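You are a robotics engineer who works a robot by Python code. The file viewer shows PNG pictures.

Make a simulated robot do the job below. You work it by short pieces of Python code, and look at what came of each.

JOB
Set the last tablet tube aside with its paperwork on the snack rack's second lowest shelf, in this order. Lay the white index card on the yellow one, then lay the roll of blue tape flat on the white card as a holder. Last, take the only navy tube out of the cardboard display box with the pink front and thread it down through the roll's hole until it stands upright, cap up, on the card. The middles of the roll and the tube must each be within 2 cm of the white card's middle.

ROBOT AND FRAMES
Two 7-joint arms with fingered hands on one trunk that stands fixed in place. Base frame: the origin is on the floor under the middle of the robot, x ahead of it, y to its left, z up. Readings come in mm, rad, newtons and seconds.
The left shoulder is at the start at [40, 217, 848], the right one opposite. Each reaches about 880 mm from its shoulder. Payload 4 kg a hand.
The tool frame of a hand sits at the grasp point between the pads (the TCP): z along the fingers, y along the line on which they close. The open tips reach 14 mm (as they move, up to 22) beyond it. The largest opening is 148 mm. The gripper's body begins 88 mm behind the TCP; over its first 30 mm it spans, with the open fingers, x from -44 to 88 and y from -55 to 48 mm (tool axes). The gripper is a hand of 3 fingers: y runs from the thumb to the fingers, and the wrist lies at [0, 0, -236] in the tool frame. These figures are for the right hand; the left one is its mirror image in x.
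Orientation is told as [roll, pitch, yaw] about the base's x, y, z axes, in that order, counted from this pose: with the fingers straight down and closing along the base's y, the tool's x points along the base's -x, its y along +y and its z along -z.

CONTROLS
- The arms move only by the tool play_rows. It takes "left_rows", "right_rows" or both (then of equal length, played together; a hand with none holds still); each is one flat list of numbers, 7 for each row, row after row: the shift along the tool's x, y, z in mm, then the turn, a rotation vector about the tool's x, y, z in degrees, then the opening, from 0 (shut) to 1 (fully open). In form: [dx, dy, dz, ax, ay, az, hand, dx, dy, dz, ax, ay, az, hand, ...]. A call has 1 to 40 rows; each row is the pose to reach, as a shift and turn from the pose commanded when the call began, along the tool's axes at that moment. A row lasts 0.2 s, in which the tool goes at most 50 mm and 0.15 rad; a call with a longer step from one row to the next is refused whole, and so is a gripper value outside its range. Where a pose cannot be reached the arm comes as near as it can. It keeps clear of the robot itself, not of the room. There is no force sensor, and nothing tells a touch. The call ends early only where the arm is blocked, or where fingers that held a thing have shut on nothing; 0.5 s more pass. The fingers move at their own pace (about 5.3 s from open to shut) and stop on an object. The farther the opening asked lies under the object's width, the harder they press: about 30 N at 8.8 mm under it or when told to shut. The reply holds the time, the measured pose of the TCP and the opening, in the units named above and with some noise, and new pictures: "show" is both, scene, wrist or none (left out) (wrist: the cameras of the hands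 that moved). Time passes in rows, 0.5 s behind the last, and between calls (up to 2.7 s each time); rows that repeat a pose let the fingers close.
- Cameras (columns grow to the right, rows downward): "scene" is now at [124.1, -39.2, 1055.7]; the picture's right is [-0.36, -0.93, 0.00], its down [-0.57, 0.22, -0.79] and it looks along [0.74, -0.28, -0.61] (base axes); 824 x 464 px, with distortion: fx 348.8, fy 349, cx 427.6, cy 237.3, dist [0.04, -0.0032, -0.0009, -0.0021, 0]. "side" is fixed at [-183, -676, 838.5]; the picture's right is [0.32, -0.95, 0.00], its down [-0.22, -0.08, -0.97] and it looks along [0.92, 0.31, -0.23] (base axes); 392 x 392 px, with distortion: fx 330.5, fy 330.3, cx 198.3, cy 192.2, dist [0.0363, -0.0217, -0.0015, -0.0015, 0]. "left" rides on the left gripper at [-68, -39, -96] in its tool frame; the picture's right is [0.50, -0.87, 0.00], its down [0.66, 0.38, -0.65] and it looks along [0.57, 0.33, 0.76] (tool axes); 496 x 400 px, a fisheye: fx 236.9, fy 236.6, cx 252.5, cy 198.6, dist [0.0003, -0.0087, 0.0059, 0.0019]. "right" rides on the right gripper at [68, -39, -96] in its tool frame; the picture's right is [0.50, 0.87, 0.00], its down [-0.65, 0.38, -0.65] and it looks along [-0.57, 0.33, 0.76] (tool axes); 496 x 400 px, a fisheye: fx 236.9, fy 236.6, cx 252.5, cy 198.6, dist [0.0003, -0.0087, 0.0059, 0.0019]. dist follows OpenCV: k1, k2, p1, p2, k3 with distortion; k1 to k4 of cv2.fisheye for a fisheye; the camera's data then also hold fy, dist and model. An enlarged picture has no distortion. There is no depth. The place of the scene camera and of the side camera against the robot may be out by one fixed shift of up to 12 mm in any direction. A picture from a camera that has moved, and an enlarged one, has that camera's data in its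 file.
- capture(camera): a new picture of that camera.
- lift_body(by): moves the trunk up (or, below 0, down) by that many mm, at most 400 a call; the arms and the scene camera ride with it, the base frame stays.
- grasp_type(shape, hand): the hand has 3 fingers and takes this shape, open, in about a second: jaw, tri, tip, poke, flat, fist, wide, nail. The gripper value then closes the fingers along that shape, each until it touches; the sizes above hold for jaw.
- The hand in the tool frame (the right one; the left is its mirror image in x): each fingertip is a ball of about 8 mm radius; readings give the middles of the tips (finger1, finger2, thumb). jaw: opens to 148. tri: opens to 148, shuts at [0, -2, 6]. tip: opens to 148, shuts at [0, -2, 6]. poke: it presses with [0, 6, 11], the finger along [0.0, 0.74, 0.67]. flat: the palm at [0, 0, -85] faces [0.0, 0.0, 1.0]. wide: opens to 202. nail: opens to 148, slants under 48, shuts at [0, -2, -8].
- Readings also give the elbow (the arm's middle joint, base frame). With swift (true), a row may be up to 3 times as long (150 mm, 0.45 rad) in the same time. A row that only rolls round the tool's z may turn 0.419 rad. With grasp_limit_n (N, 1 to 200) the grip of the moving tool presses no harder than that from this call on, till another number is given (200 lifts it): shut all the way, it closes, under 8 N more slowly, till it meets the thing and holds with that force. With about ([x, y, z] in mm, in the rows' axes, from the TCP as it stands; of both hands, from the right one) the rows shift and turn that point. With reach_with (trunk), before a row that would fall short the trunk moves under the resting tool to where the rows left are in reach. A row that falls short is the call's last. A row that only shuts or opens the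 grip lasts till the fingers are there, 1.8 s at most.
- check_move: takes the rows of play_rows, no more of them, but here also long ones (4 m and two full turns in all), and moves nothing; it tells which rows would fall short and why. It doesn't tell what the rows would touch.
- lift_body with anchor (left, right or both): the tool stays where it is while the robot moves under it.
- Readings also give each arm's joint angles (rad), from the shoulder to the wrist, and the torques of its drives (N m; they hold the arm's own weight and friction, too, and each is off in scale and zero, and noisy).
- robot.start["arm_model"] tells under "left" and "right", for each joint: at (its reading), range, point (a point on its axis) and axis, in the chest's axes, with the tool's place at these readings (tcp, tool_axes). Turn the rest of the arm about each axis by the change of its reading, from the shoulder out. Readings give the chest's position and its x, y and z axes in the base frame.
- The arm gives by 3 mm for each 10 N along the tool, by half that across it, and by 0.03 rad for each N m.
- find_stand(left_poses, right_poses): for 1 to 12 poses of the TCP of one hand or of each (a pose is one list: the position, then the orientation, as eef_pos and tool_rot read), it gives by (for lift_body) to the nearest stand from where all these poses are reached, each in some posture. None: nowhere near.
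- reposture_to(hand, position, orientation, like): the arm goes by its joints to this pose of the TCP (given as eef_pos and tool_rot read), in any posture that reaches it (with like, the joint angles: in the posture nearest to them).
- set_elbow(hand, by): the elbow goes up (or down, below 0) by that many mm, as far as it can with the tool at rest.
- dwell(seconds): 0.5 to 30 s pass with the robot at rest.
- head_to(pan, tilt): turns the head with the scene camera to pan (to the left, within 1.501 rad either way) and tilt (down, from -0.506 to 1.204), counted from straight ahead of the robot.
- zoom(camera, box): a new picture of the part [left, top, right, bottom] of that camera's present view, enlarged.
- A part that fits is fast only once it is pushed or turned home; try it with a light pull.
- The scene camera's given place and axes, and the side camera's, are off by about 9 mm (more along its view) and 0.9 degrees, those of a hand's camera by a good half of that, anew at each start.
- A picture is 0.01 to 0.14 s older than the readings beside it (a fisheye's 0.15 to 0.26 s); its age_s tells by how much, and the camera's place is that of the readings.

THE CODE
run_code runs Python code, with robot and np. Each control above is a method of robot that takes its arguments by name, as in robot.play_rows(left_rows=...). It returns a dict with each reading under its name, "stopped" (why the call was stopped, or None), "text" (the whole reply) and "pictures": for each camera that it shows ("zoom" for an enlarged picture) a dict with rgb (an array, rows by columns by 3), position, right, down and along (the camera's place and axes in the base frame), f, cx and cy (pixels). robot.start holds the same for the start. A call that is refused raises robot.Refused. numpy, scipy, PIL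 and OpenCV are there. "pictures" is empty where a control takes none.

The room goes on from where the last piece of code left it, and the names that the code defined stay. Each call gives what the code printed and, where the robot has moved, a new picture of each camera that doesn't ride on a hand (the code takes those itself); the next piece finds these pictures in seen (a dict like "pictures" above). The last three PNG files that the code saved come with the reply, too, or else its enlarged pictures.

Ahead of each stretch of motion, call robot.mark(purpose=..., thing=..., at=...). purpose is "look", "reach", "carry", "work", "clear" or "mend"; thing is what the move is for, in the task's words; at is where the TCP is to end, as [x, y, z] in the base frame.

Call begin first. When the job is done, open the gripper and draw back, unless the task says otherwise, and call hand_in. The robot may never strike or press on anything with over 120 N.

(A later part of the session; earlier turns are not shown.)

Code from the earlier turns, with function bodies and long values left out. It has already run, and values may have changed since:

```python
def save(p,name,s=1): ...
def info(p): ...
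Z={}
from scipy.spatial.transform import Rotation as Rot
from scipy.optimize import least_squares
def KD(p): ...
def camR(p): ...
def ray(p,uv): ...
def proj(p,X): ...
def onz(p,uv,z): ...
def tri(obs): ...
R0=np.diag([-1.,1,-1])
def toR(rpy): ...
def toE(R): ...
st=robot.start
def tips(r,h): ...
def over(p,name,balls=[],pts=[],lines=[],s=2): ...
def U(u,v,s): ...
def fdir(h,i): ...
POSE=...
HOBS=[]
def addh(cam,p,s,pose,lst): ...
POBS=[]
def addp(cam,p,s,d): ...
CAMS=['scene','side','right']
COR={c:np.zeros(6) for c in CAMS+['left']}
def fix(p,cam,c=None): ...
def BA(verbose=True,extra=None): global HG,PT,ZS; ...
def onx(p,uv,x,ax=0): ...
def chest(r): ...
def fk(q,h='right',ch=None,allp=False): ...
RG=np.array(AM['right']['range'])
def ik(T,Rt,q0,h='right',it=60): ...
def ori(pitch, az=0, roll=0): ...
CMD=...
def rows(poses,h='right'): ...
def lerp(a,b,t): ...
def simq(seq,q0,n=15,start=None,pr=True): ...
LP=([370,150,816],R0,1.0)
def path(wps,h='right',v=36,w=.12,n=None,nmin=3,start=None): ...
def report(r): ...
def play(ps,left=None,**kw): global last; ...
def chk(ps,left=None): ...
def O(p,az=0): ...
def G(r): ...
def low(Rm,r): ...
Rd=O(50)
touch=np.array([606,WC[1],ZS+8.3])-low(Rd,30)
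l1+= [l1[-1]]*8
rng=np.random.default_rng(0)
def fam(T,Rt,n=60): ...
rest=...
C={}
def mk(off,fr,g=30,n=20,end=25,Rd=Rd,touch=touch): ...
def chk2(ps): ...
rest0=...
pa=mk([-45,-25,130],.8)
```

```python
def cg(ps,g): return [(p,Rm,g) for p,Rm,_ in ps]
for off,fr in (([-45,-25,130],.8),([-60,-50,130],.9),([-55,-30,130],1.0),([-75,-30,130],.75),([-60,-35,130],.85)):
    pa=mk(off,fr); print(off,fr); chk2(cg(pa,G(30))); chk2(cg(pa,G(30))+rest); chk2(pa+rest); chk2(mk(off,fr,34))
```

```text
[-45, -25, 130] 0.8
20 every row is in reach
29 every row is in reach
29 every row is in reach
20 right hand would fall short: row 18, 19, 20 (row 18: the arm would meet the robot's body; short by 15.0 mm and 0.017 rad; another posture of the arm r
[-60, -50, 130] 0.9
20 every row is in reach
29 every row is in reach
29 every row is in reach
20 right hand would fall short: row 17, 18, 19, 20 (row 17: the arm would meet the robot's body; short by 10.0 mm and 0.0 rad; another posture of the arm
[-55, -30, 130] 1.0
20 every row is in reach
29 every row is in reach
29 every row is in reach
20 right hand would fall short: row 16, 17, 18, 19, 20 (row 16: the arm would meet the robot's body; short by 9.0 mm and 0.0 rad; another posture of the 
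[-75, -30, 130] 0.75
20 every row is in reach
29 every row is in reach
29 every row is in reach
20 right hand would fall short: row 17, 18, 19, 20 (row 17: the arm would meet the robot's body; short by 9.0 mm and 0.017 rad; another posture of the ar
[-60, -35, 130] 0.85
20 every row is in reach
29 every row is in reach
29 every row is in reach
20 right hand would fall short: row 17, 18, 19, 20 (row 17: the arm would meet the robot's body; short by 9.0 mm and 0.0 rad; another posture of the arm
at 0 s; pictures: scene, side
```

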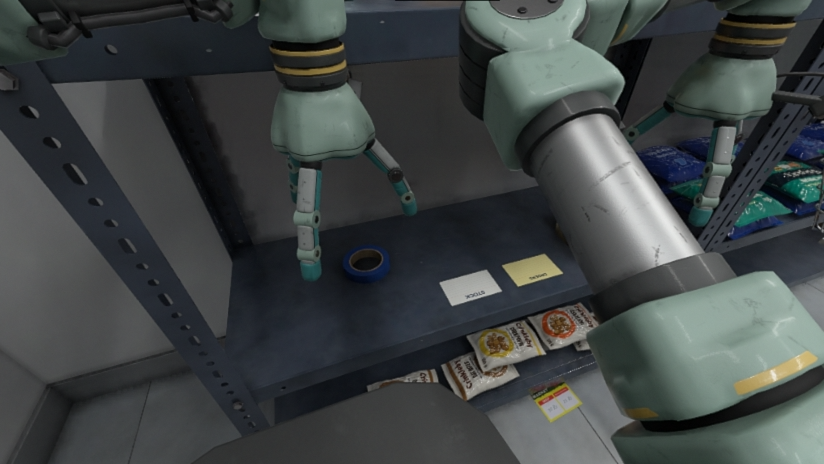

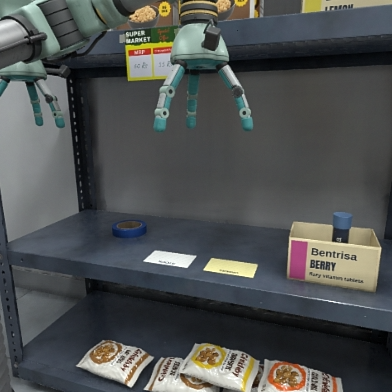

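```python
p1=cg(mk([-60,-35,130],.85),G(30))
if chk(p1,l1):
    robot.mark(purpose='reach',thing='white index card',at=[float(v) for v in touch])
    r=play(p1,l1,show='both')
    print(r['text'])
    V1=r['pictures']; save(V1['right'],'a.png',2)
    print(info(V1['right']),info(V1['scene']))
```

```text
20 rows: every row is in reach
t 6.1 stopped None pos [ 613.5 -337.9  496.1] err [-0.1  2.7  1.2] rot err deg [-0.08  0.23  0.2 ] w 45.0
 tips [[26.0, 15.1, 4.9], [-26.1, 14.9, 5.8], [-0.4, -30.1, 6.7]] -> [[605.0, -311.9, 482.7], [640.3, -337.9, 510.9], [606.6, -364.2, 481.6]]
 q [1.62, -0.318, 2.225, 1.723, 2.159, 1.176, -0.147] tau [27.42, -2.53, -4.63, -0.05, 0.72, 0.25, -0.38] elbow [396.6, -127.0, 848.7] chest [3.6, -0.6, 846.9]
time: 6.1
left_eef_pos: [371.6, 151.5, 817.3]
left_tool_rot: [0.0, 0.002, 0.001]
left_grip_width: 147.7
left_shape: jaw
left_fingertips: [[-71.1, 40.5, 5.4], [70.7, 40.8, 6.3], [0.1, -82.2, 5.9]]
left_joint angles: [2.094, 0.665, -1.517, 2.051, -1.751, 2.108, -0.857]
left_joint torques: [13.85, -1.91, 7.21, -4.16, 0.44, 0.22, 0.12]
left_elbow: [307.7, 419.6, 1003.0]
right_eef_pos: [613.5, -337.9, 496.1]
right_tool_rot: [0.393, -0.588, -0.64]
right_grip_width: 45.0
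right_shape: jaw
right_fingertips: [[26.0, 15.1, 4.9], [-26.1, 14.9, 5.8], [-0.4, -30.1, 6.7]]
right_joint angles: [1.62, -0.318, 2.225, 1.723, 2.159, 1.176, -0.147]
right_joint torques: [27.42, -2.53, -4.63, -0.05, 0.72, 0.25, -0.38]
right_elbow: [396.6, -127.0, 848.7]
left joints allow a turn about the tool's z of: [2.094, -4.189]
right joints allow a turn about the tool's z of: [3.316, -2.967]
trunk travel left (down, up): [-18.0, 488.0]
chest position: [3.6, -0.6, 846.9]
chest axes: [[1.0, 0.0, -0.0045], [0.0, 1.0, -0.0005], [0.0045, 0.0005, 1.0]]
head pan, tilt: [-0.363, 0.656]
{'position': array([ 491.8, -337.7,  518.3]), 'right': array([-0.006,  1.   , -0.001]), 'down': array([0.163, 0.002, 0.987]), 'along': array([ 0.987,  0.006, -0.163]), 'f': 236.9, 'cx': 252.5, 'cy': 198.6, 'fy': 236.6, 'dist': array([ 0.   , -0.009,  0.006,  0.002]), 'model': 'fisheye', 'age_s': 0.171} {'position': array([ 124. ,  -37.3, 1056.2]), 'right': array([-0.356, -0.935,  0.002]), 'down': array([-0.574,  0.217, -0.79 ]), 'along': array([ 0.738, -0.282, -0.613]), 'f': 348.8, 'cx': 427.6, 'cy': 237.3, 'fy': 349.0, 'dist': array([ 0.04 , -0.003, -0.001, -0.002,  0.   ]), 'model': 'radial', 'age_s': 0.028}
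at 6 s; pictures: scene, side, a.png
```

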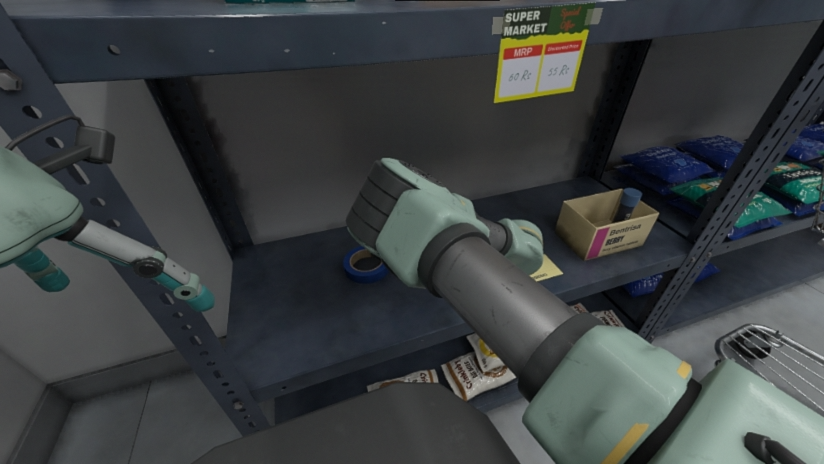

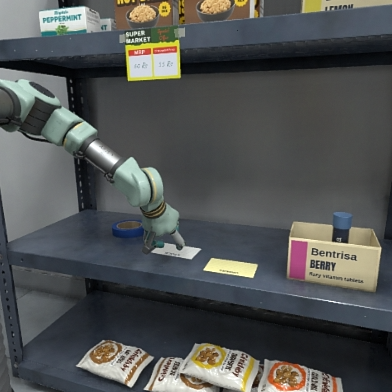

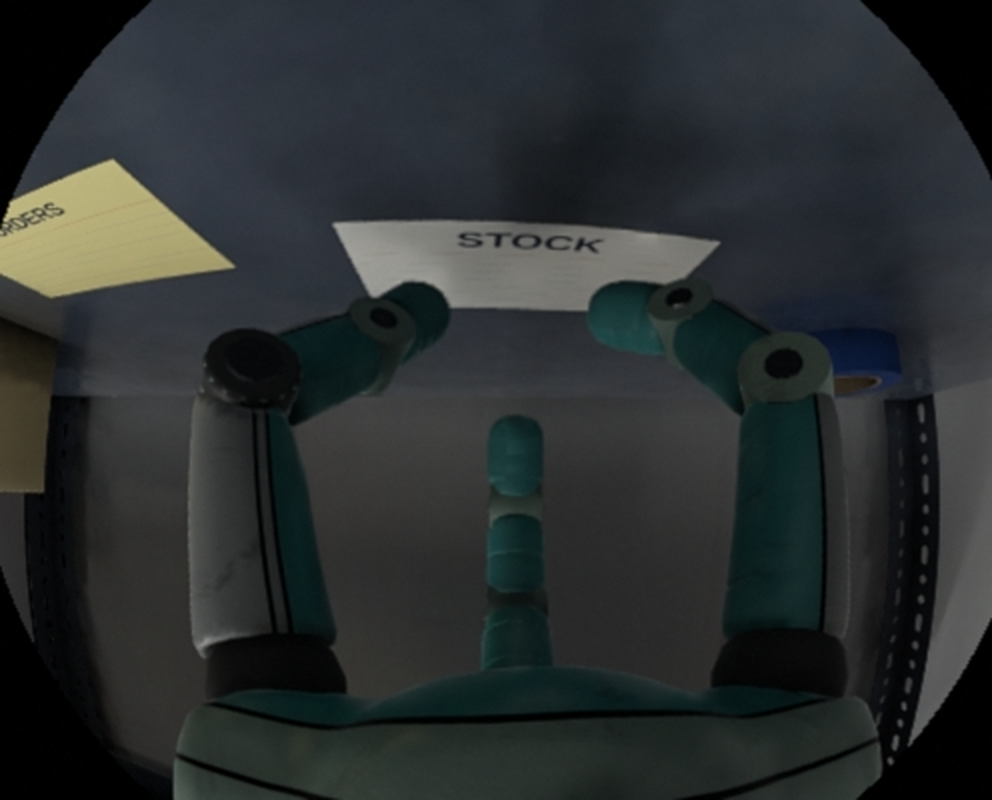

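```python
Z['h1']=robot.zoom(camera='right',box=[150,70,380,260])['pictures']['zoom']
Z['s1']=robot.zoom(camera='side',box=[135,205,205,275])['pictures']['zoom']
Z['c1']=robot.zoom(camera='scene',box=[530,175,690,265])['pictures']['zoom']
def rect(k): return [PT[k+str(i%4)] for i in range(5)]
B=[(x,8) for x in tips(last,'right')]
over(fix(Z['h1'],'right'),'a.png',B,lines=[rect('w'),rect('y')],s=2)
over(fix(Z['s1'],'side'),'b.png',B,lines=[rect('w'),rect('y')],s=2.5)
over(fix(Z['c1'],'scene'),'c.png',pts=[PT[k] for k in ('cap','bFL','bFR','bBR','s_bFL','s_bFR')],s=1.5);
```

```text
at 6 s; pictures: a.png, b.png, c.png
```

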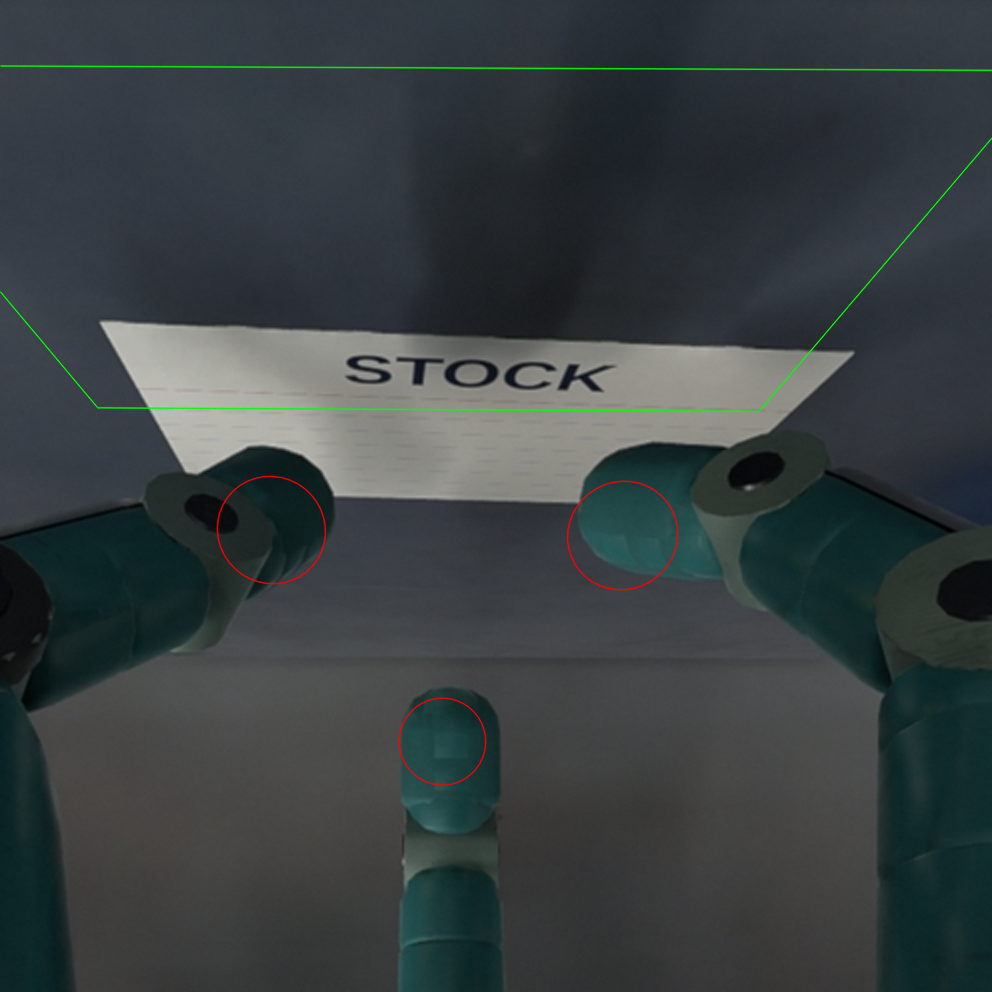

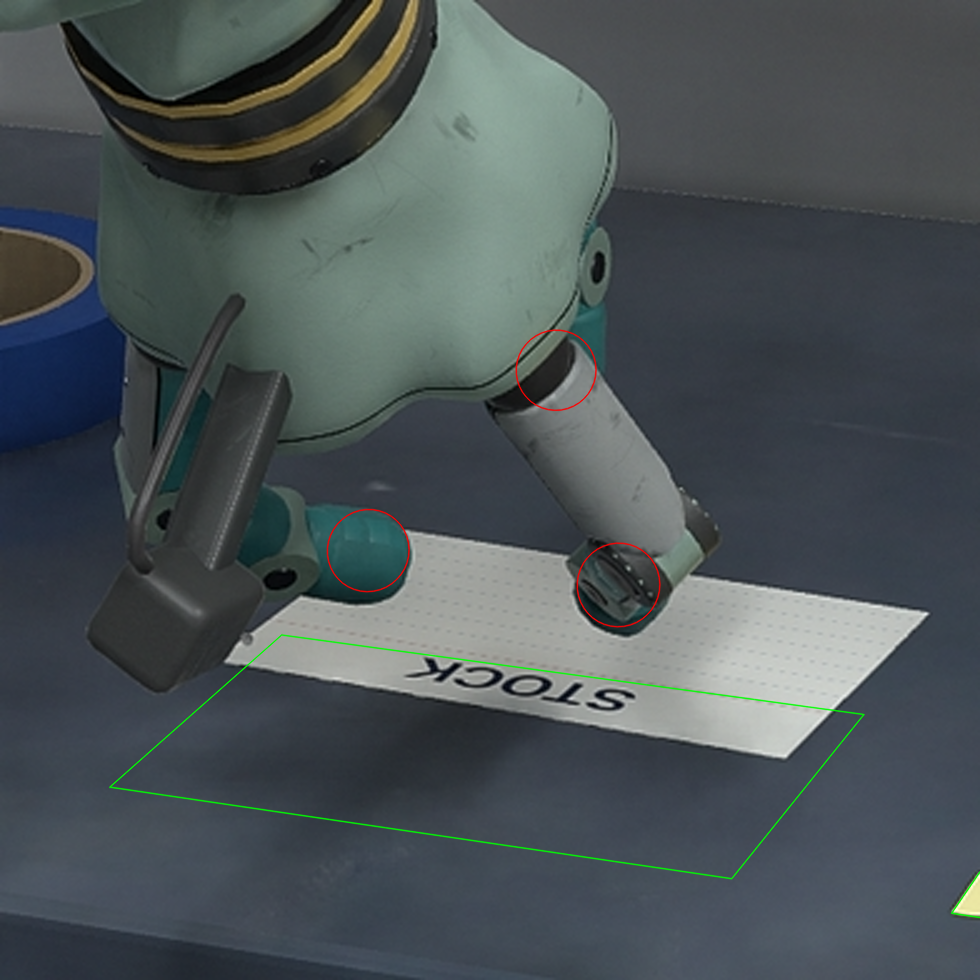

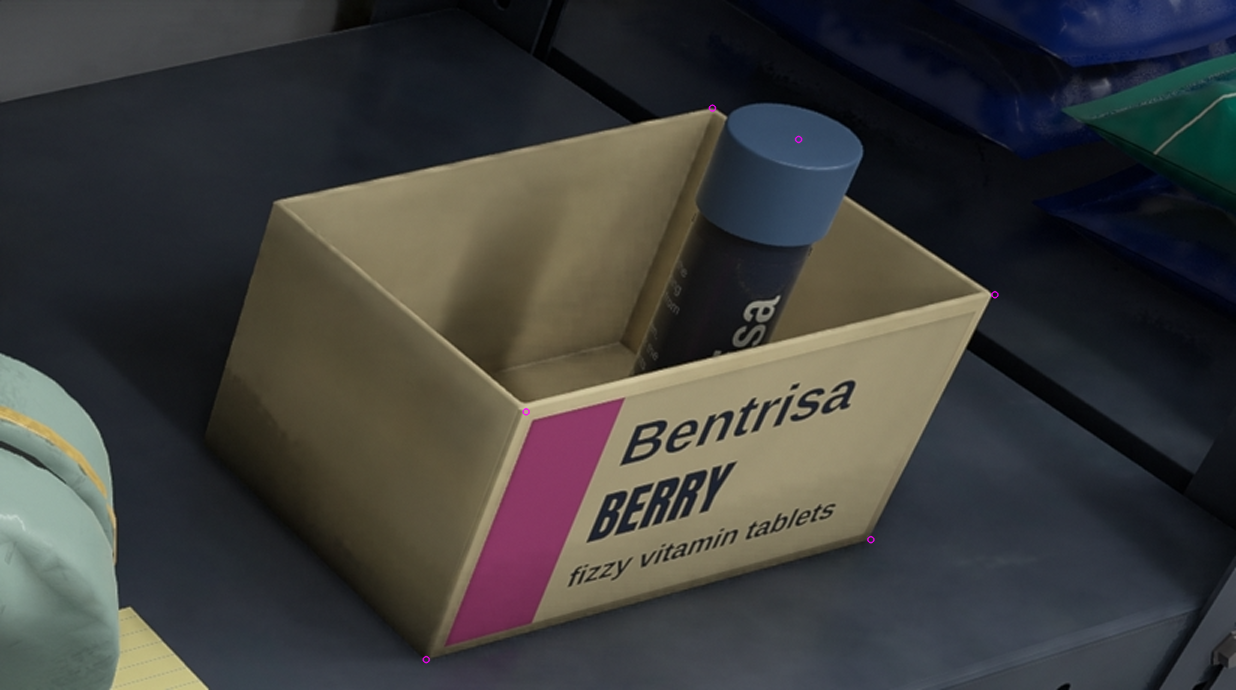

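```python
h1=fix(Z['h1'],'right'); s1=fix(Z['s1'],'side'); v1=fix(V1['right'],'right')
print('side',onz(s1,[U(930,612,2.5),U(786,759,2.5),U(222,664,2.5)],ZS))
print('hand',onz(h1,[U(99,320,2),U(855,351,2)],ZS))
print(tri([(h1,U(99,320,2)),(s1,U(786,759,2.5))]),tri([(h1,U(855,351,2)),(s1,U(222,664,2.5))]))
print('yellow from hand',onz(v1,[U(113,158,2),U(236,267,2),U(50,298,2)],ZS))
print('f1 distal disc',tri([(h1,U(755,470,2)),(s1,U(280,578,2.5))]),'f1 mid',tri([(v1,U(783,363,2)),(s1,U(165,520,2.5))]))
print('f1 tip',tri([(h1,U(638,505,2)),(s1,U(362,555,2.5))]),'thumb tip',tri([(h1,U(272,508,2)),(s1,U(624,590,2.5))]))
over(v1,'a.png',B,lines=[rect('w'),rect('y')],s=2);
Z['s2']=robot.zoom(camera='side',box=[100,190,270,320])['pictures']['zoom']; over(fix(Z['s2'],'side'),'b.png',lines=[rect('w'),rect('y')],s=2.5);
```

```text
side [[ 688.485 -401.24   447.371]
 [ 611.66  -396.62   447.371]
 [ 618.905 -271.775  447.371]]
hand [[ 606.386 -392.456  447.371]
 [ 614.369 -269.251  447.371]]
(array([ 613.576, -395.45 ,  444.724]), array([1.543, 1.543])) (array([ 579.277, -290.567,  467.229]), array([1.658, 1.658]))
yellow from hand [[ 556.114 -441.197  447.371]
 [ 629.914 -441.248  447.371]
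 [ 630.437 -565.554  447.371]]
f1 distal disc (array([ 626.434, -282.088,  463.963]), array([0.534, 0.534])) f1 mid (array([ 561.442, -289.856,  502.49 ]), array([0.909, 0.909]))
f1 tip (array([ 615.412, -306.016,  475.466]), array([1.339, 1.339])) thumb tip (array([ 608.89 , -364.496,  478.38 ]), array([1.057, 1.057]))
at 6 s; pictures: a.png, b.png
```

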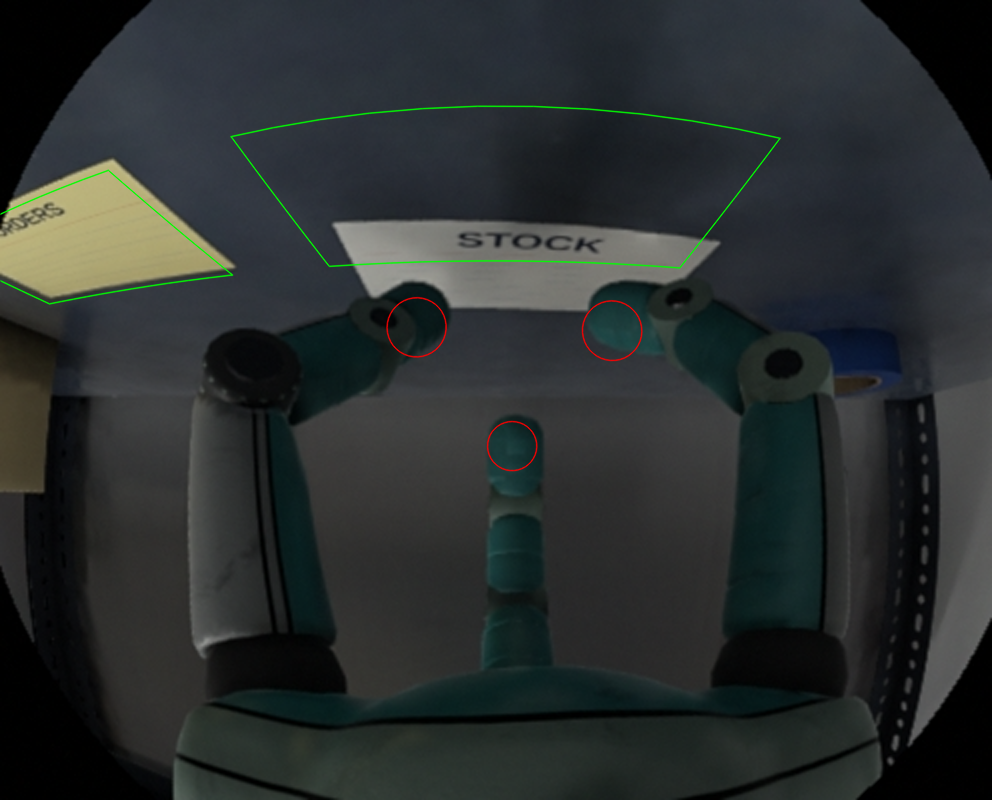

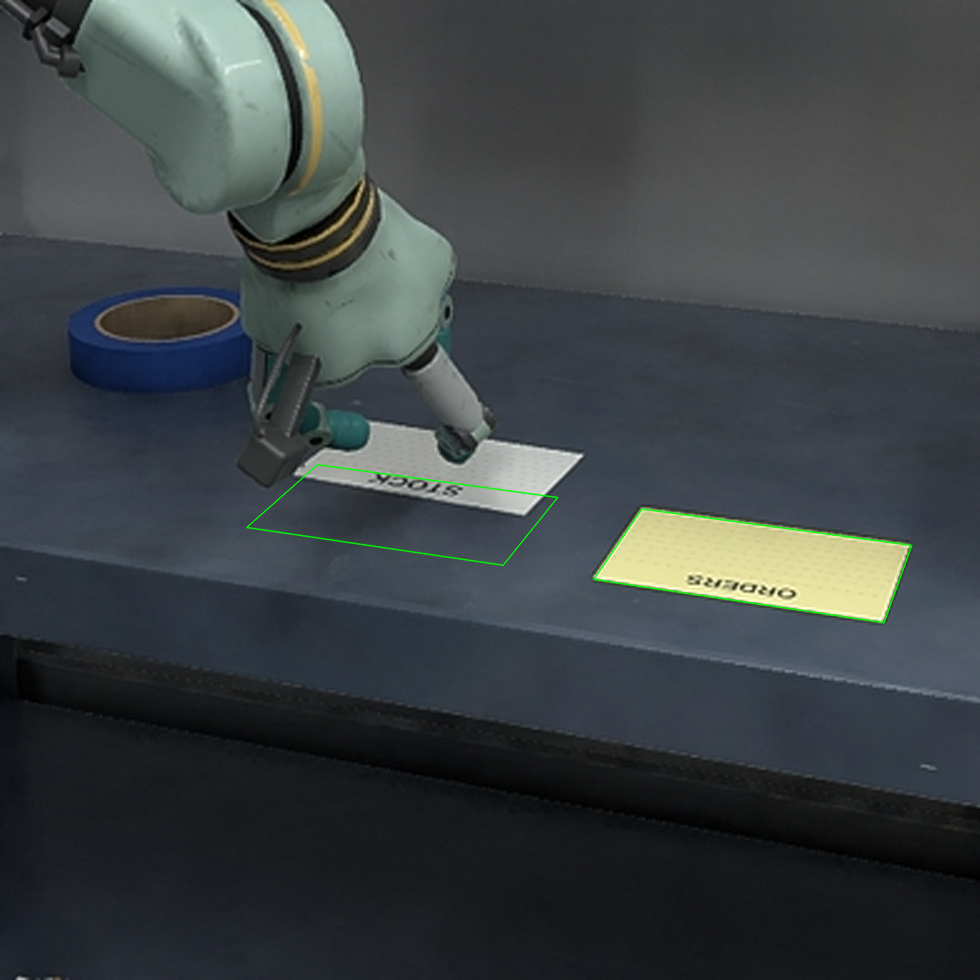

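```python
qn=np.array(last['right_joint angles']); print('fk now',fk(qn,ch=chest(last))[0],last['right_eef_pos'])
S_=[np.array(st['right_eef_pos'],float),R0.copy(),1.0]
for k in (15,16,17,18):
    qa=simq(p1[:k],st['right_joint angles'],n=1,start=S_,pr=False); qb,_=ik(p1[k][0],p1[k][1],qn)
    print(k,p1[k][0].round(),[fk(qa+(qb-qa)*t)[0].round().tolist() for t in (0,.25,.5,.75,1)])
print([ (p+low(Rm,82)).round().tolist() for p,Rm,_ in p1[-6:]])
```

```text
fk now [ 612.153 -339.01   500.532] [613.5, -337.9, 496.1]
15 [ 593. -352.  534.] [[581.0, -359.0, 556.0], [576.0, -410.0, 560.0], [571.0, -426.0, 550.0], [577.0, -406.0, 538.0], [593.0, -352.0, 534.0]]
16 [ 602. -347.  517.] [[593.0, -352.0, 534.0], [588.0, -405.0, 539.0], [583.0, -422.0, 531.0], [587.0, -402.0, 520.0], [602.0, -347.0, 517.0]]
17 [ 609. -343.  505.] [[602.0, -347.0, 517.0], [598.0, -400.0, 523.0], [592.0, -417.0, 517.0], [595.0, -398.0, 506.0], [609.0, -343.0, 505.0]]
18 [ 612. -341.  497.] [[609.0, -343.0, 505.0], [604.0, -396.0, 512.0], [598.0, -414.0, 507.0], [600.0, -395.0, 498.0], [612.0, -341.0, 497.0]]
[[552.0, -361.0, 527.0], [564.0, -353.0, 504.0], [574.0, -347.0, 487.0], [581.0, -343.0, 474.0], [585.0, -341.0, 466.0], [586.0, -341.0, 464.0]]
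at 6 s; pictures: none, as the robot has not moved
```

```python
Z['h2']=robot.zoom(camera='right',box=[15,65,135,165])['pictures']['zoom']
save(Z['h2'],'a.png',2)
Z['h3']=robot.zoom(camera='right',box=[190,125,330,250])['pictures']['zoom']
save(Z['h3'],'b.png',2)
```

```text
at 6 s; pictures: a.png, b.png
```

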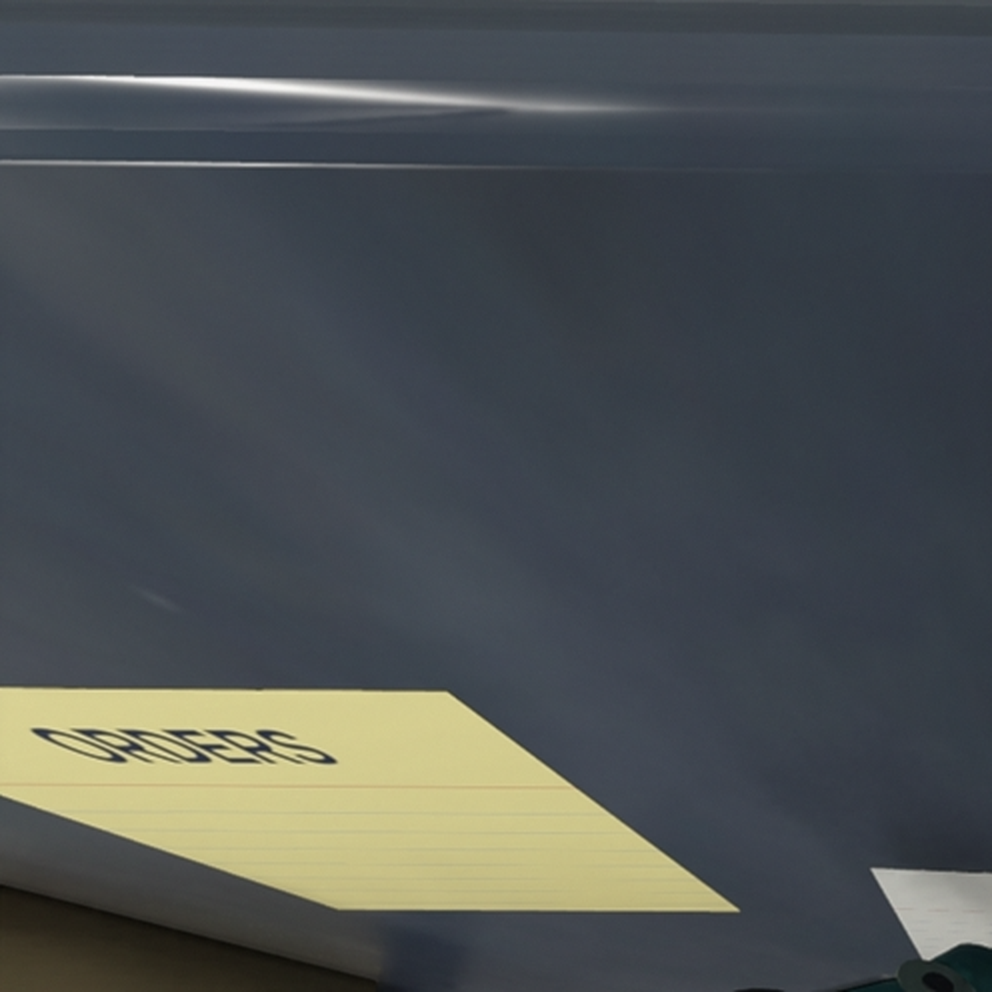

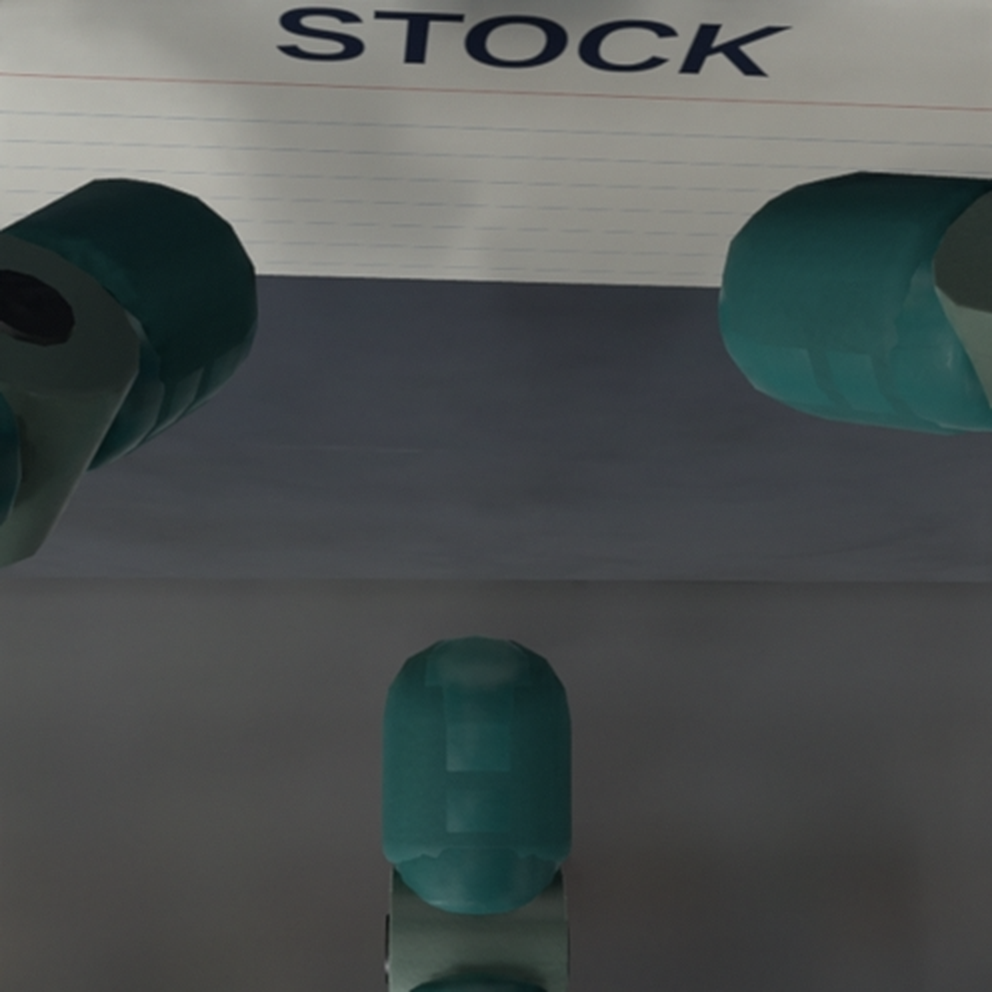

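```python
TIPS={'L0':np.array(st['left_fingertips']),'R0':np.array(st['right_fingertips'])}
def addpose(k,r): POSE[k]=('right',np.array(r['right_eef_pos']),toR(r['right_tool_rot'])); TIPS[k]=np.array(r['right_fingertips'])
addpose('R1',last)
def BA(verbose=True,extra=None):
    global PT,ZS,HG,DP,DV
    pn=sorted({o[2] for o in POBS}); pk=list(POSE)
    X0=[]
    for n in pn:
        ob=[(fix(o[1],o[0]),o[3]) for o in POBS if o[2]==n]
        X0.append(onz(ob[0][0],ob[0][1],ZS) if (len(ob)<2 or n[0] in 'wy' or n.startswith('s_')) else tri(ob)[0])
    pre=lambda p,uv:(np.array(p['position'],float),camR(p),camR(p).T@ray(p,uv))
    HP=[pre(o[1],o[5]) for o in HOBS]; PP=[pre(o[1],o[3]) for o in POBS]
    vk=lambda cam,p:(cam,)+tuple(float(v) for v in np.round(p['position'],0))
    views=sorted({vk(o[0],o[1]) for o in POBS+HOBS if o[0]!='side'})
    n0=18+7; n1=n0+6*len(pk); n2=n1+6*len(views)
    x0=np.r_[np.concatenate([COR[c] for c in CAMS]),HG,np.zeros(n2-n0),ZS,np.ravel(X0)]
    def res(x,lab=False):
        C={c:(Rot.from_rotvec(x[6*i:6*i+3]).as_matrix(),x[6*i+3:6*i+6]) for i,c in enumerate(CAMS)}
        g=x[18:25]; dp=x[n0:n1].reshape(-1,6); dv=x[n1:n2].reshape(-1,6); zs=x[n2]; X=dict(zip(pn,x[n2+1:].reshape(-1,3)))
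        RV=Rot.from_rotvec(dv[:,:3]).as_matrix(); RP=Rot.from_rotvec(dp[:,:3]).as_matrix()
        r=[];L=[]
        def er(cam,p,pp,P):
            pos,Rm,d=pp; Rc=Rm@C[cam][0]; pc=pos+Rm@C[cam][1]
            if cam!='side':
                j=views.index(vk(cam,p)); Rc=RV[j]@Rc; pc=pc+dv[j,3:]
            v=Rc.T@(P-pc); return v-d*(d@v),np.linalg.norm(v)
        for o,pp in zip(HOBS,HP):
            cam,p,pose,i,k,uv=o; h,t,Rm=POSE[pose]; j=pk.index(pose); Rm=RP[j]@Rm; t=t+dp[j,3:]
            d=fdir(h,i); lat=np.array([-d[1],d[0],0])
            if k=='t': P=t+Rm@TIPS[pose][i]; s=.8
            else:
                rr,zz,w=g[:3] if k=='d' else (g[3],g[4],g[6] if i==2 else g[5])
                P=t+Rm@(rr*d+[0,0,zz]); l=Rm@lat; P=P+l*w*np.sign(l@(pp[0]-P)); s=.4
            e,_=er(cam,p,pp,P); r.append(e/s); L.append((cam,pose,i,k,float(np.linalg.norm(e))))
        for o,pp in zip(POBS,PP):
            e,D=er(o[0],o[1],pp,X[o[2]]); s=max(.25,D*.7/o[1]['f']); r.append(e/s); L.append((o[0],o[2],float(np.linalg.norm(e))))
        for n in pn:
            if n[0] in 'wy' or n.startswith('s_'): r.append([(X[n][2]-zs)/.3])
        for k in {n[:-1] for n in pn if n[0] in 'wy'}:
            for i in range(4):
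                for j,Ln in (((i+1)%4,127 if i%2==0 else 76.2),(i+2,148.1)):
                    if k+str(i) in X and k+str(j) in X: r.append([(np.linalg.norm(X[k+str(i)]-X[k+str(j)])-Ln)/.4])
        for i,c in enumerate(CAMS):
            k=.55 if c=='right' else 1
            r.append(x[6*i:6*i+3]/(.012*k)); r.append(x[6*i+3:6*i+6]/(4 if c=='right' else 10))
        r.append((dp/[.003,.003,.003,1,1,1]).ravel()); r.append((dv/[.003,.003,.003,1,1,1]).ravel())
        if extra: r.append(extra(X,zs))
        return L if lab else np.concatenate(r)
    s=least_squares(res,x0,loss='soft_l1',f_scale=2,x_scale='jac',max_nfev=12); x=s.x
    for i,c in enumerate(CAMS): COR[c]=x[6*i:6*i+6]
    PT=dict(zip(pn,x[n2+1:].reshape(-1,3))); ZS=x[n2]; HG=x[18:25]
    DP=dict(zip(pk,x[n0:n1].reshape(-1,6))); DV=dict(zip(views,x[n1:n2].reshape(-1,6)))
    cov=np.linalg.pinv(s.jac.T@s.jac)
    print('cost',s.cost,'zs',ZS,'+-',cov[n2,n2]**.5,'hand',HG)
    for c in CAMS: print(c,np.degrees(COR[c][:3]),COR[c][3:])
    if verbose:
        print({n:PT[n].round(1).tolist() for n in pn})
        print([l[:-1]+(round(l[-1],1),) for l in res(x,True) if l[-1]>1])
        print(DP,DV)
addh('right',Z['h3'],2,'R1',[(2,'t',143,292),(0,'t',840,292),(1,'t',477,727)])
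addh('side',Z['s1'],2.5,'R1',[(0,'t',366,556),(2,'t',624,591)])
addp('right',Z['h2'],2,{'y3':(448,691),'y0':(741,912),'y1':(337,910),'wa2':(870,867)})
addp('right',Z['h1'],2,{'wa2':(99,320),'wa3':(855,351)})
addp('side',Z['s1'],2.5,{'wa1':(930,612),'wa2':(786,759),'s_speck':(378,487),'y3':(951,913)})
addp('scene',Z['c1'],1.5,{'cap':(795,137),'bFR':(992,294),'bBR':(712,108),'bFL':(524,413),'s_bFL':(432,661),'s_bFR':(868,540),'y1':(131,606)})
BA()
```

```text
cost 34.34974425031105 zs 447.44976089221564 +- 0.8186688528963606 hand [ 78.172 -14.896   8.286  66.194 -46.846   8.953   9.232]
scene [-1.023 -0.198 -0.299] [ 13.868  11.413 -10.426]
side [0.011 0.258 0.39 ] [ 7.86   2.379 11.314]
right [ 0.266  0.005 -0.086] [-3.825  3.609 -3.854]
{'bBR': [701.9, -840.1, 551.7], 'bFL': [579.3, -648.9, 552.1], 'bFR': [577.6, -837.6, 552.1], 'cap': [610.9, -760.9, 608.7], 's_bFL': [579.4, -650.1, 447.6], 's_bFR': [577.4, -837.8, 447.3], 's_speck': [718.2, -260.4, 447.4], 'tape': [747.8, -127.8, 471.6], 'w0': [636.8, -275.9, 447.5], 'w1': [636.9, -403.0, 447.4], 'w2': [560.9, -403.1, 447.5], 'w3': [560.6, -276.1, 447.5], 'wa1': [688.5, -400.2, 447.5], 'wa2': [612.3, -395.4, 447.3], 'wa3': [620.4, -268.7, 447.4], 'y0': [636.8, -445.6, 447.5], 'y1': [637.0, -572.7, 447.5], 'y2': [560.8, -572.7, 447.4], 'y3': [560.7, -445.7, 447.4]}
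[('scene', 'L0', 1, 't', 1.1), ('right', 'L0', 1, 't', 1.2), ('right', 'R1', 0, 't', 1.2), ('right', 'R1', 1, 't', 1.5), ('side', 's_bFR', 1.1), ('right', 's_bFR', 1.6), ('right', 's_bFL', 1.9)]
{'L0': array([-0.   , -0.002, -0.001,  0.323, -0.337,  0.311]), 'R0': array([-0.003,  0.001,  0.   ,  1.228,  1.241, -0.775]), 'R1': array([-0.   , -0.   ,  0.   , -1.064,  0.014, -0.281])} {('right', 312.0, -537.0, 914.0): array([-0.   ,  0.001,  0.001, -1.011,  0.018, -0.007]), ('right', 492.0, -338.0, 518.0): array([ 0.   , -0.   , -0.001,  0.428, -0.691,  0.789]), ('scene', 124.0, -39.0, 1056.0): array([ 0.   ,  0.001,  0.001, -0.092, -0.358, -0.039]), ('scene', 124.0, -37.0, 1056.0): array([-0.   ,  0.   , -0.   , -0.065,  0.295,  0.025])}
at 6 s; pictures: none, as the robot has not moved
```

```python
CMD['right'][0]=CMD['right'][0]+[0,2,.3]
s1=fix(Z['s1'],'side'); print('cam bottom',onx(s1,U(160,692,2.5),-352,1))
WA=(PT['wa1']+PT['wa3'])/2; e=PT['wa3']-PT['wa2']; azw=-np.degrees(np.arctan2(e[0],e[1])); print(WA,azw)
tp=np.array(last['right_fingertips'])
def level(Rm,tp):
    d=Rm@(tp[0]-tp[2]); h=d*[1,1,0]; ax=np.cross(d,h); n=np.linalg.norm(ax)
    return Rot.from_rotvec(ax/n*np.arcsin(n/np.linalg.norm(d)/np.linalg.norm(h))).as_matrix()@Rm
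lo=(tp[0]+tp[2])/2
Ra=level(O(56,azw),tp); Rb=level(O(56,0),tp)
ca=np.r_[WA[:2]+9*np.array([np.cos(np.radians(azw)),np.sin(np.radians(azw))]),ZS+8.3-2.0]
cb=np.array([524+9,-345,ZS+8.3-2.0])
Ta=ca-Ra@lo; Tb=cb-Rb@lo; g=G(30); print(Ta,Tb)
p2=path([(Ta+[-4,0,16],Ra,g),(Ta,Ra,g)],n=9)
p3=path([(Tb,Rb,g)],n=14,start=p2[-1])
def wob(ps): return [(p,Rm,min(1,g+.03*(i%2))) for i,(p,Rm,g) in enumerate(ps)]
chk(wob(p2+p3)); simq([p2[-1],p3[-1]],last['right_joint angles'])
if chk(p2+p3):
    robot.mark(purpose='reach',thing='white index card',at=[float(v) for v in Ta])
    r=play(cg(p2,g),show='wrist'); V2=r['pictures']
    Z['h4']=robot.zoom(camera='right',box=[110,70,420,260])['pictures']['zoom']
    PT['wa0']=PT['wa1']+PT['wa3']-PT['wa2']
    over(fix(Z['h4'],'right'),'a.png',[(x,8) for x in tips(last,'right')],lines=[rect('wa'),rect('y')],s=2)
```

```text
cam bottom [ 441.085 -352.     528.379]
[ 654.43  -334.477  447.476] -3.6465433220183088
[ 672.468 -335.194  466.853] [ 542.048 -344.568  466.853]
23 rows: every row is in reach
[ 672. -335.  467.] [ 1.57 -0.25  2.26  1.34  1.96  0.79  0.36] 0.0 elbow [ 399. -148.  829.] wrist [ 541. -322.  662.]
[ 542. -345.  467.] [ 1.58 -0.34  2.25  1.89  2.15  1.25 -0.27] 0.0 elbow [ 393. -119.  833.] wrist [ 410. -339.  662.]
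23 rows: every row is in reach
t 8.5 stopped None pos [ 673.3 -336.   470.2] err [ 0.8 -0.8  3.3] rot err deg [-0.21 -0.16 -0.14] w 44.0
 tips [[24.7, 14.6, 5.5], [-26.1, 14.9, 5.8], [-0.2, -29.7, 5.7]] -> [[666.4, -310.9, 457.0], [701.4, -337.7, 482.3], [662.7, -361.5, 458.0]]
 q [1.583, -0.262, 2.248, 1.363, 1.97, 0.806, 0.342] tau [25.94, -1.54, -4.31, -0.5, 0.36, 0.01, -0.39] elbow [399.0, -141.9, 832.6] chest [3.3, 0.2, 846.0]
at 8 s; pictures: scene, side, a.png
```

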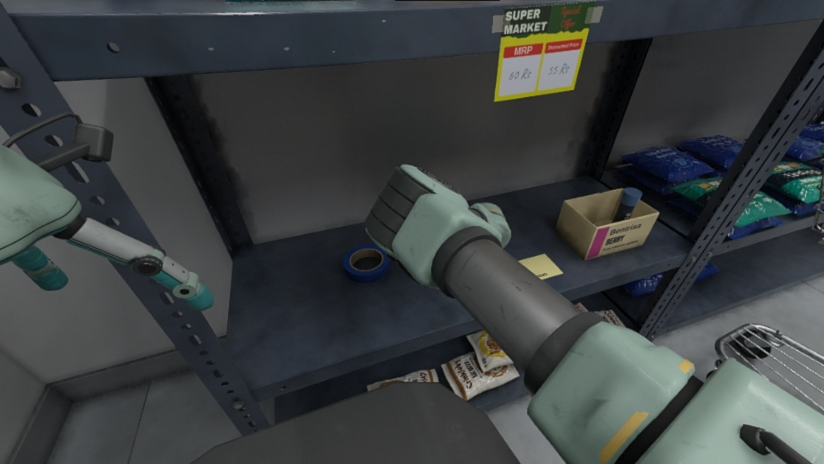

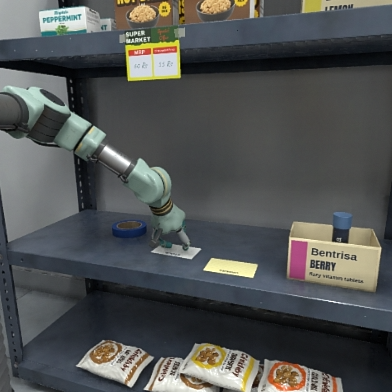

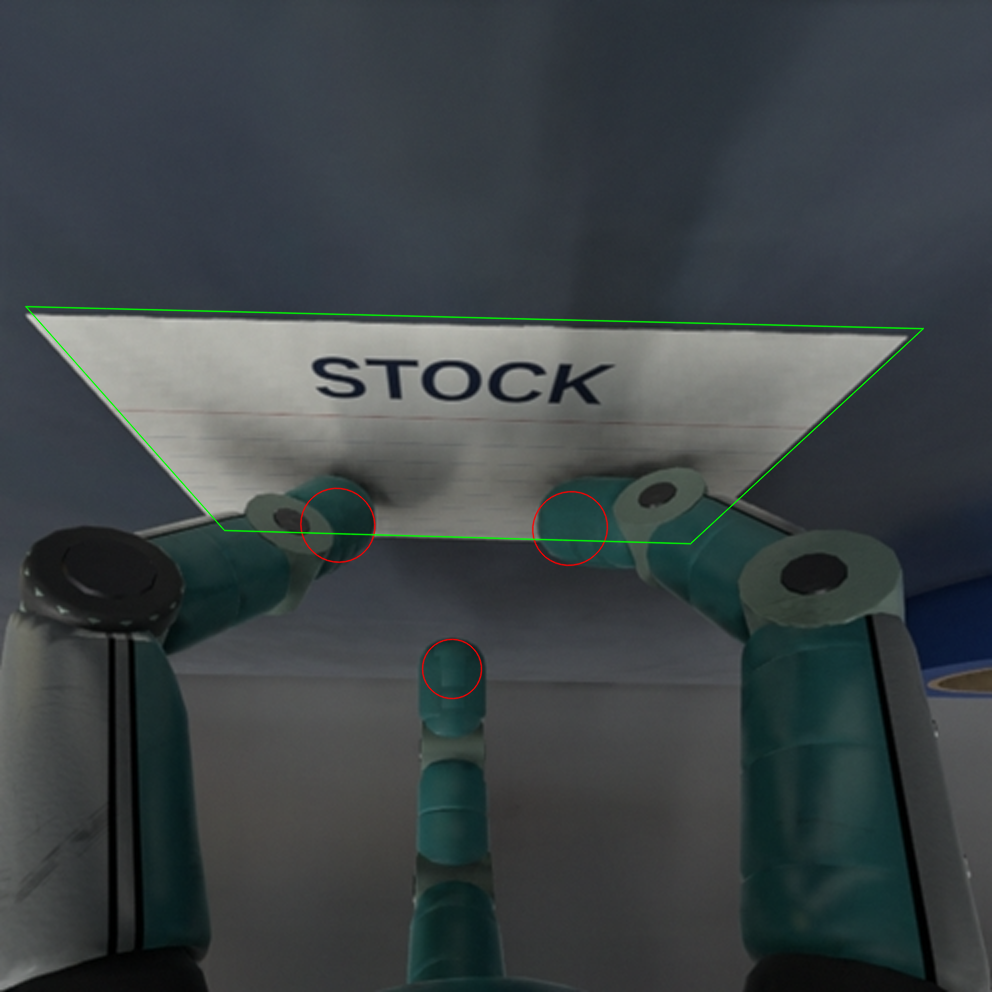

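```python
Tb2=Tb+[0,0,.5]
p3=cg(path([(Tb2,Rb,g)],n=14),g)
robot.mark(purpose='work',thing='white index card',at=[float(v) for v in Tb2])
r=play(p3,show='wrist'); V3=r['pictures']
Z['s3']=robot.zoom(camera='side',box=[120,225,200,305])['pictures']['zoom']
save(V3['right'],'a.png',2); save(Z['s3'],'b.png',2.5)
```

```text
t 11.9 stopped None pos [ 542.6 -345.1  468.6] err [ 0.6 -0.5  1.2] rot err deg [ 0.01 -0.04 -0.12] w 44.7
 tips [[24.7, 14.6, 5.5], [-26.1, 14.9, 5.8], [0.6, -29.2, 5.0]] -> [[534.1, -320.4, 455.5], [570.7, -345.0, 480.6], [532.8, -370.4, 456.6]]
 q [1.59, -0.337, 2.241, 1.901, 2.143, 1.265, -0.276] tau [23.95, -1.74, -3.93, 0.89, 0.2, -0.04, -0.31] elbow [394.3, -115.1, 835.7] chest [3.5, 0.4, 847.2]
at 12 s; pictures: scene, side, a.png, b.png
```

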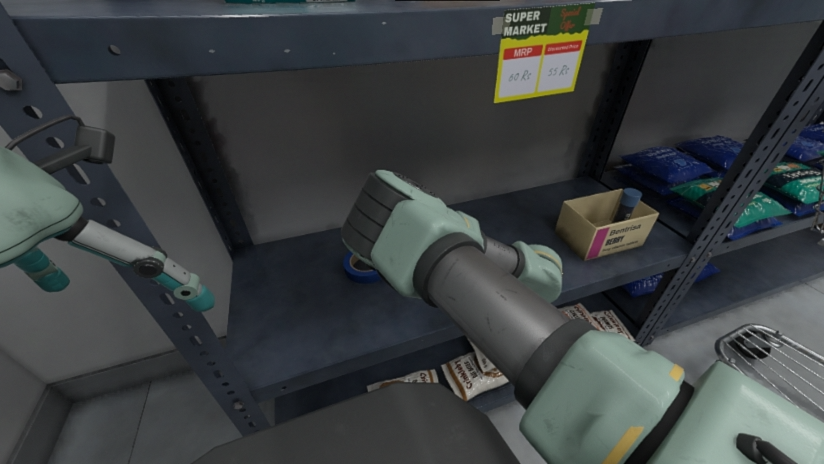

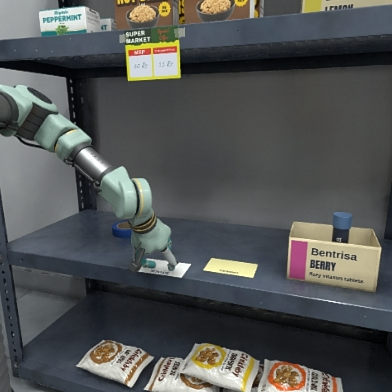

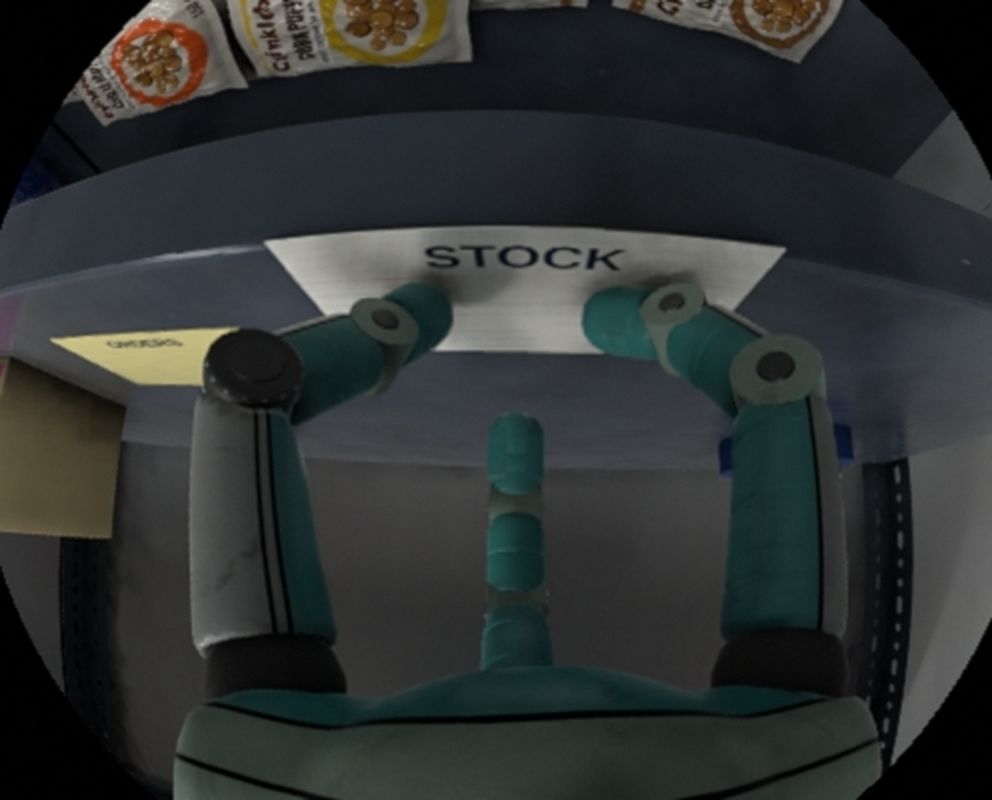

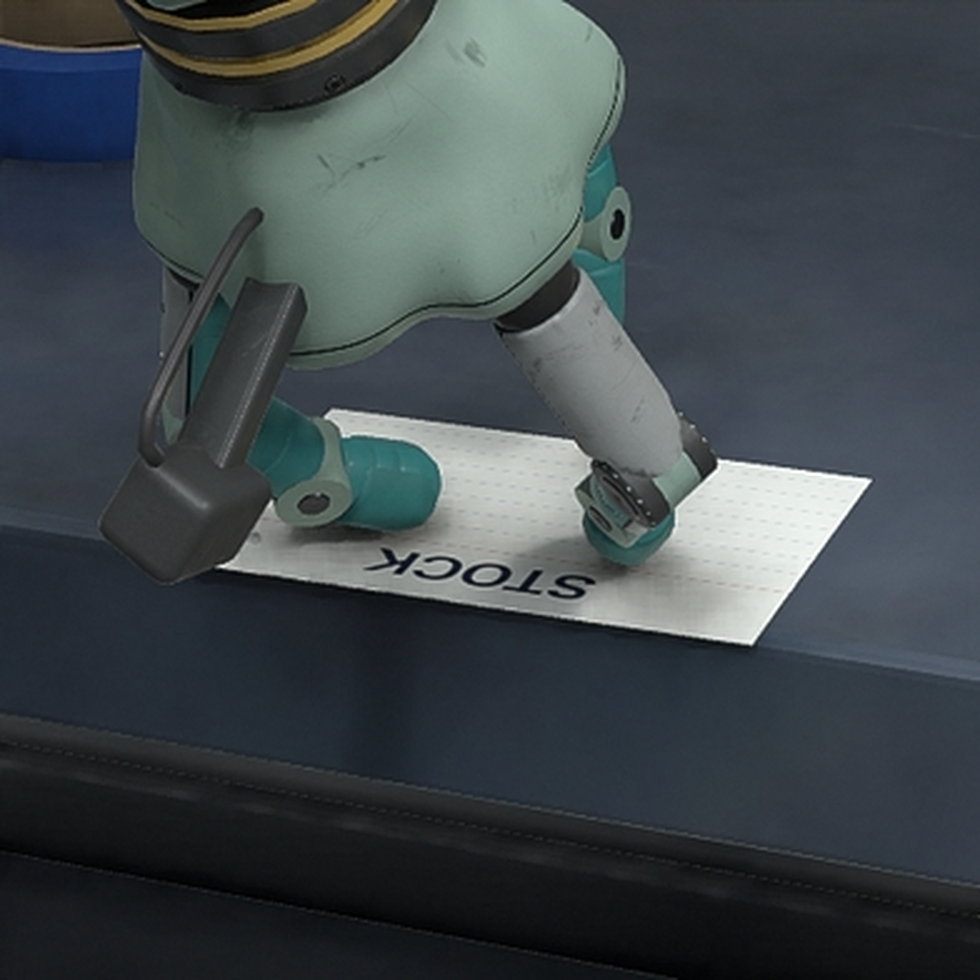

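```python
s3=fix(Z['s3'],'side'); v3=fix(V3['right'],'right')
print(onz(s3,[U(330,408,2.5),U(872,479,2.5),U(753,646,2.5),U(216,567,2.5)],ZS))
print(onz(v3,[U(264,241,2),U(787,248,2)],ZS))
print('yellow',onz(v3,[U(51,338,2),U(135,384,2)],ZS))
for x in (509,511,513): print(x,'flange bottom',onx(v3,U(520,110,2),x),onx(s3,U(500,800,2.5),x))
Z['h5']=robot.zoom(camera='right',box=[90,90,190,170])['pictures']['zoom']; h5=fix(Z['h5'],'right')
over(h5,'a.png',lines=[[[511,-200,ZS],[511,-600,ZS]]],s=2);
```

```text
[[ 581.175 -278.089  447.45 ]
 [ 584.571 -405.614  447.45 ]
 [ 507.503 -408.289  447.45 ]
 [ 504.919 -291.054  447.45 ]]
[[ 507.775 -407.806  447.45 ]
 [ 504.148 -283.155  447.45 ]]
yellow [[ 558.131 -565.766  447.45 ]
 [ 634.756 -572.935  447.45 ]]
509 flange bottom [ 509.    -347.073  404.105] [ 509.    -351.478  402.988]
511 flange bottom [ 511.    -347.057  401.7  ] [ 511.    -350.511  401.72 ]
513 flange bottom [ 513.    -347.04   399.295] [ 513.    -349.544  400.453]
at 12 s; pictures: a.png
```

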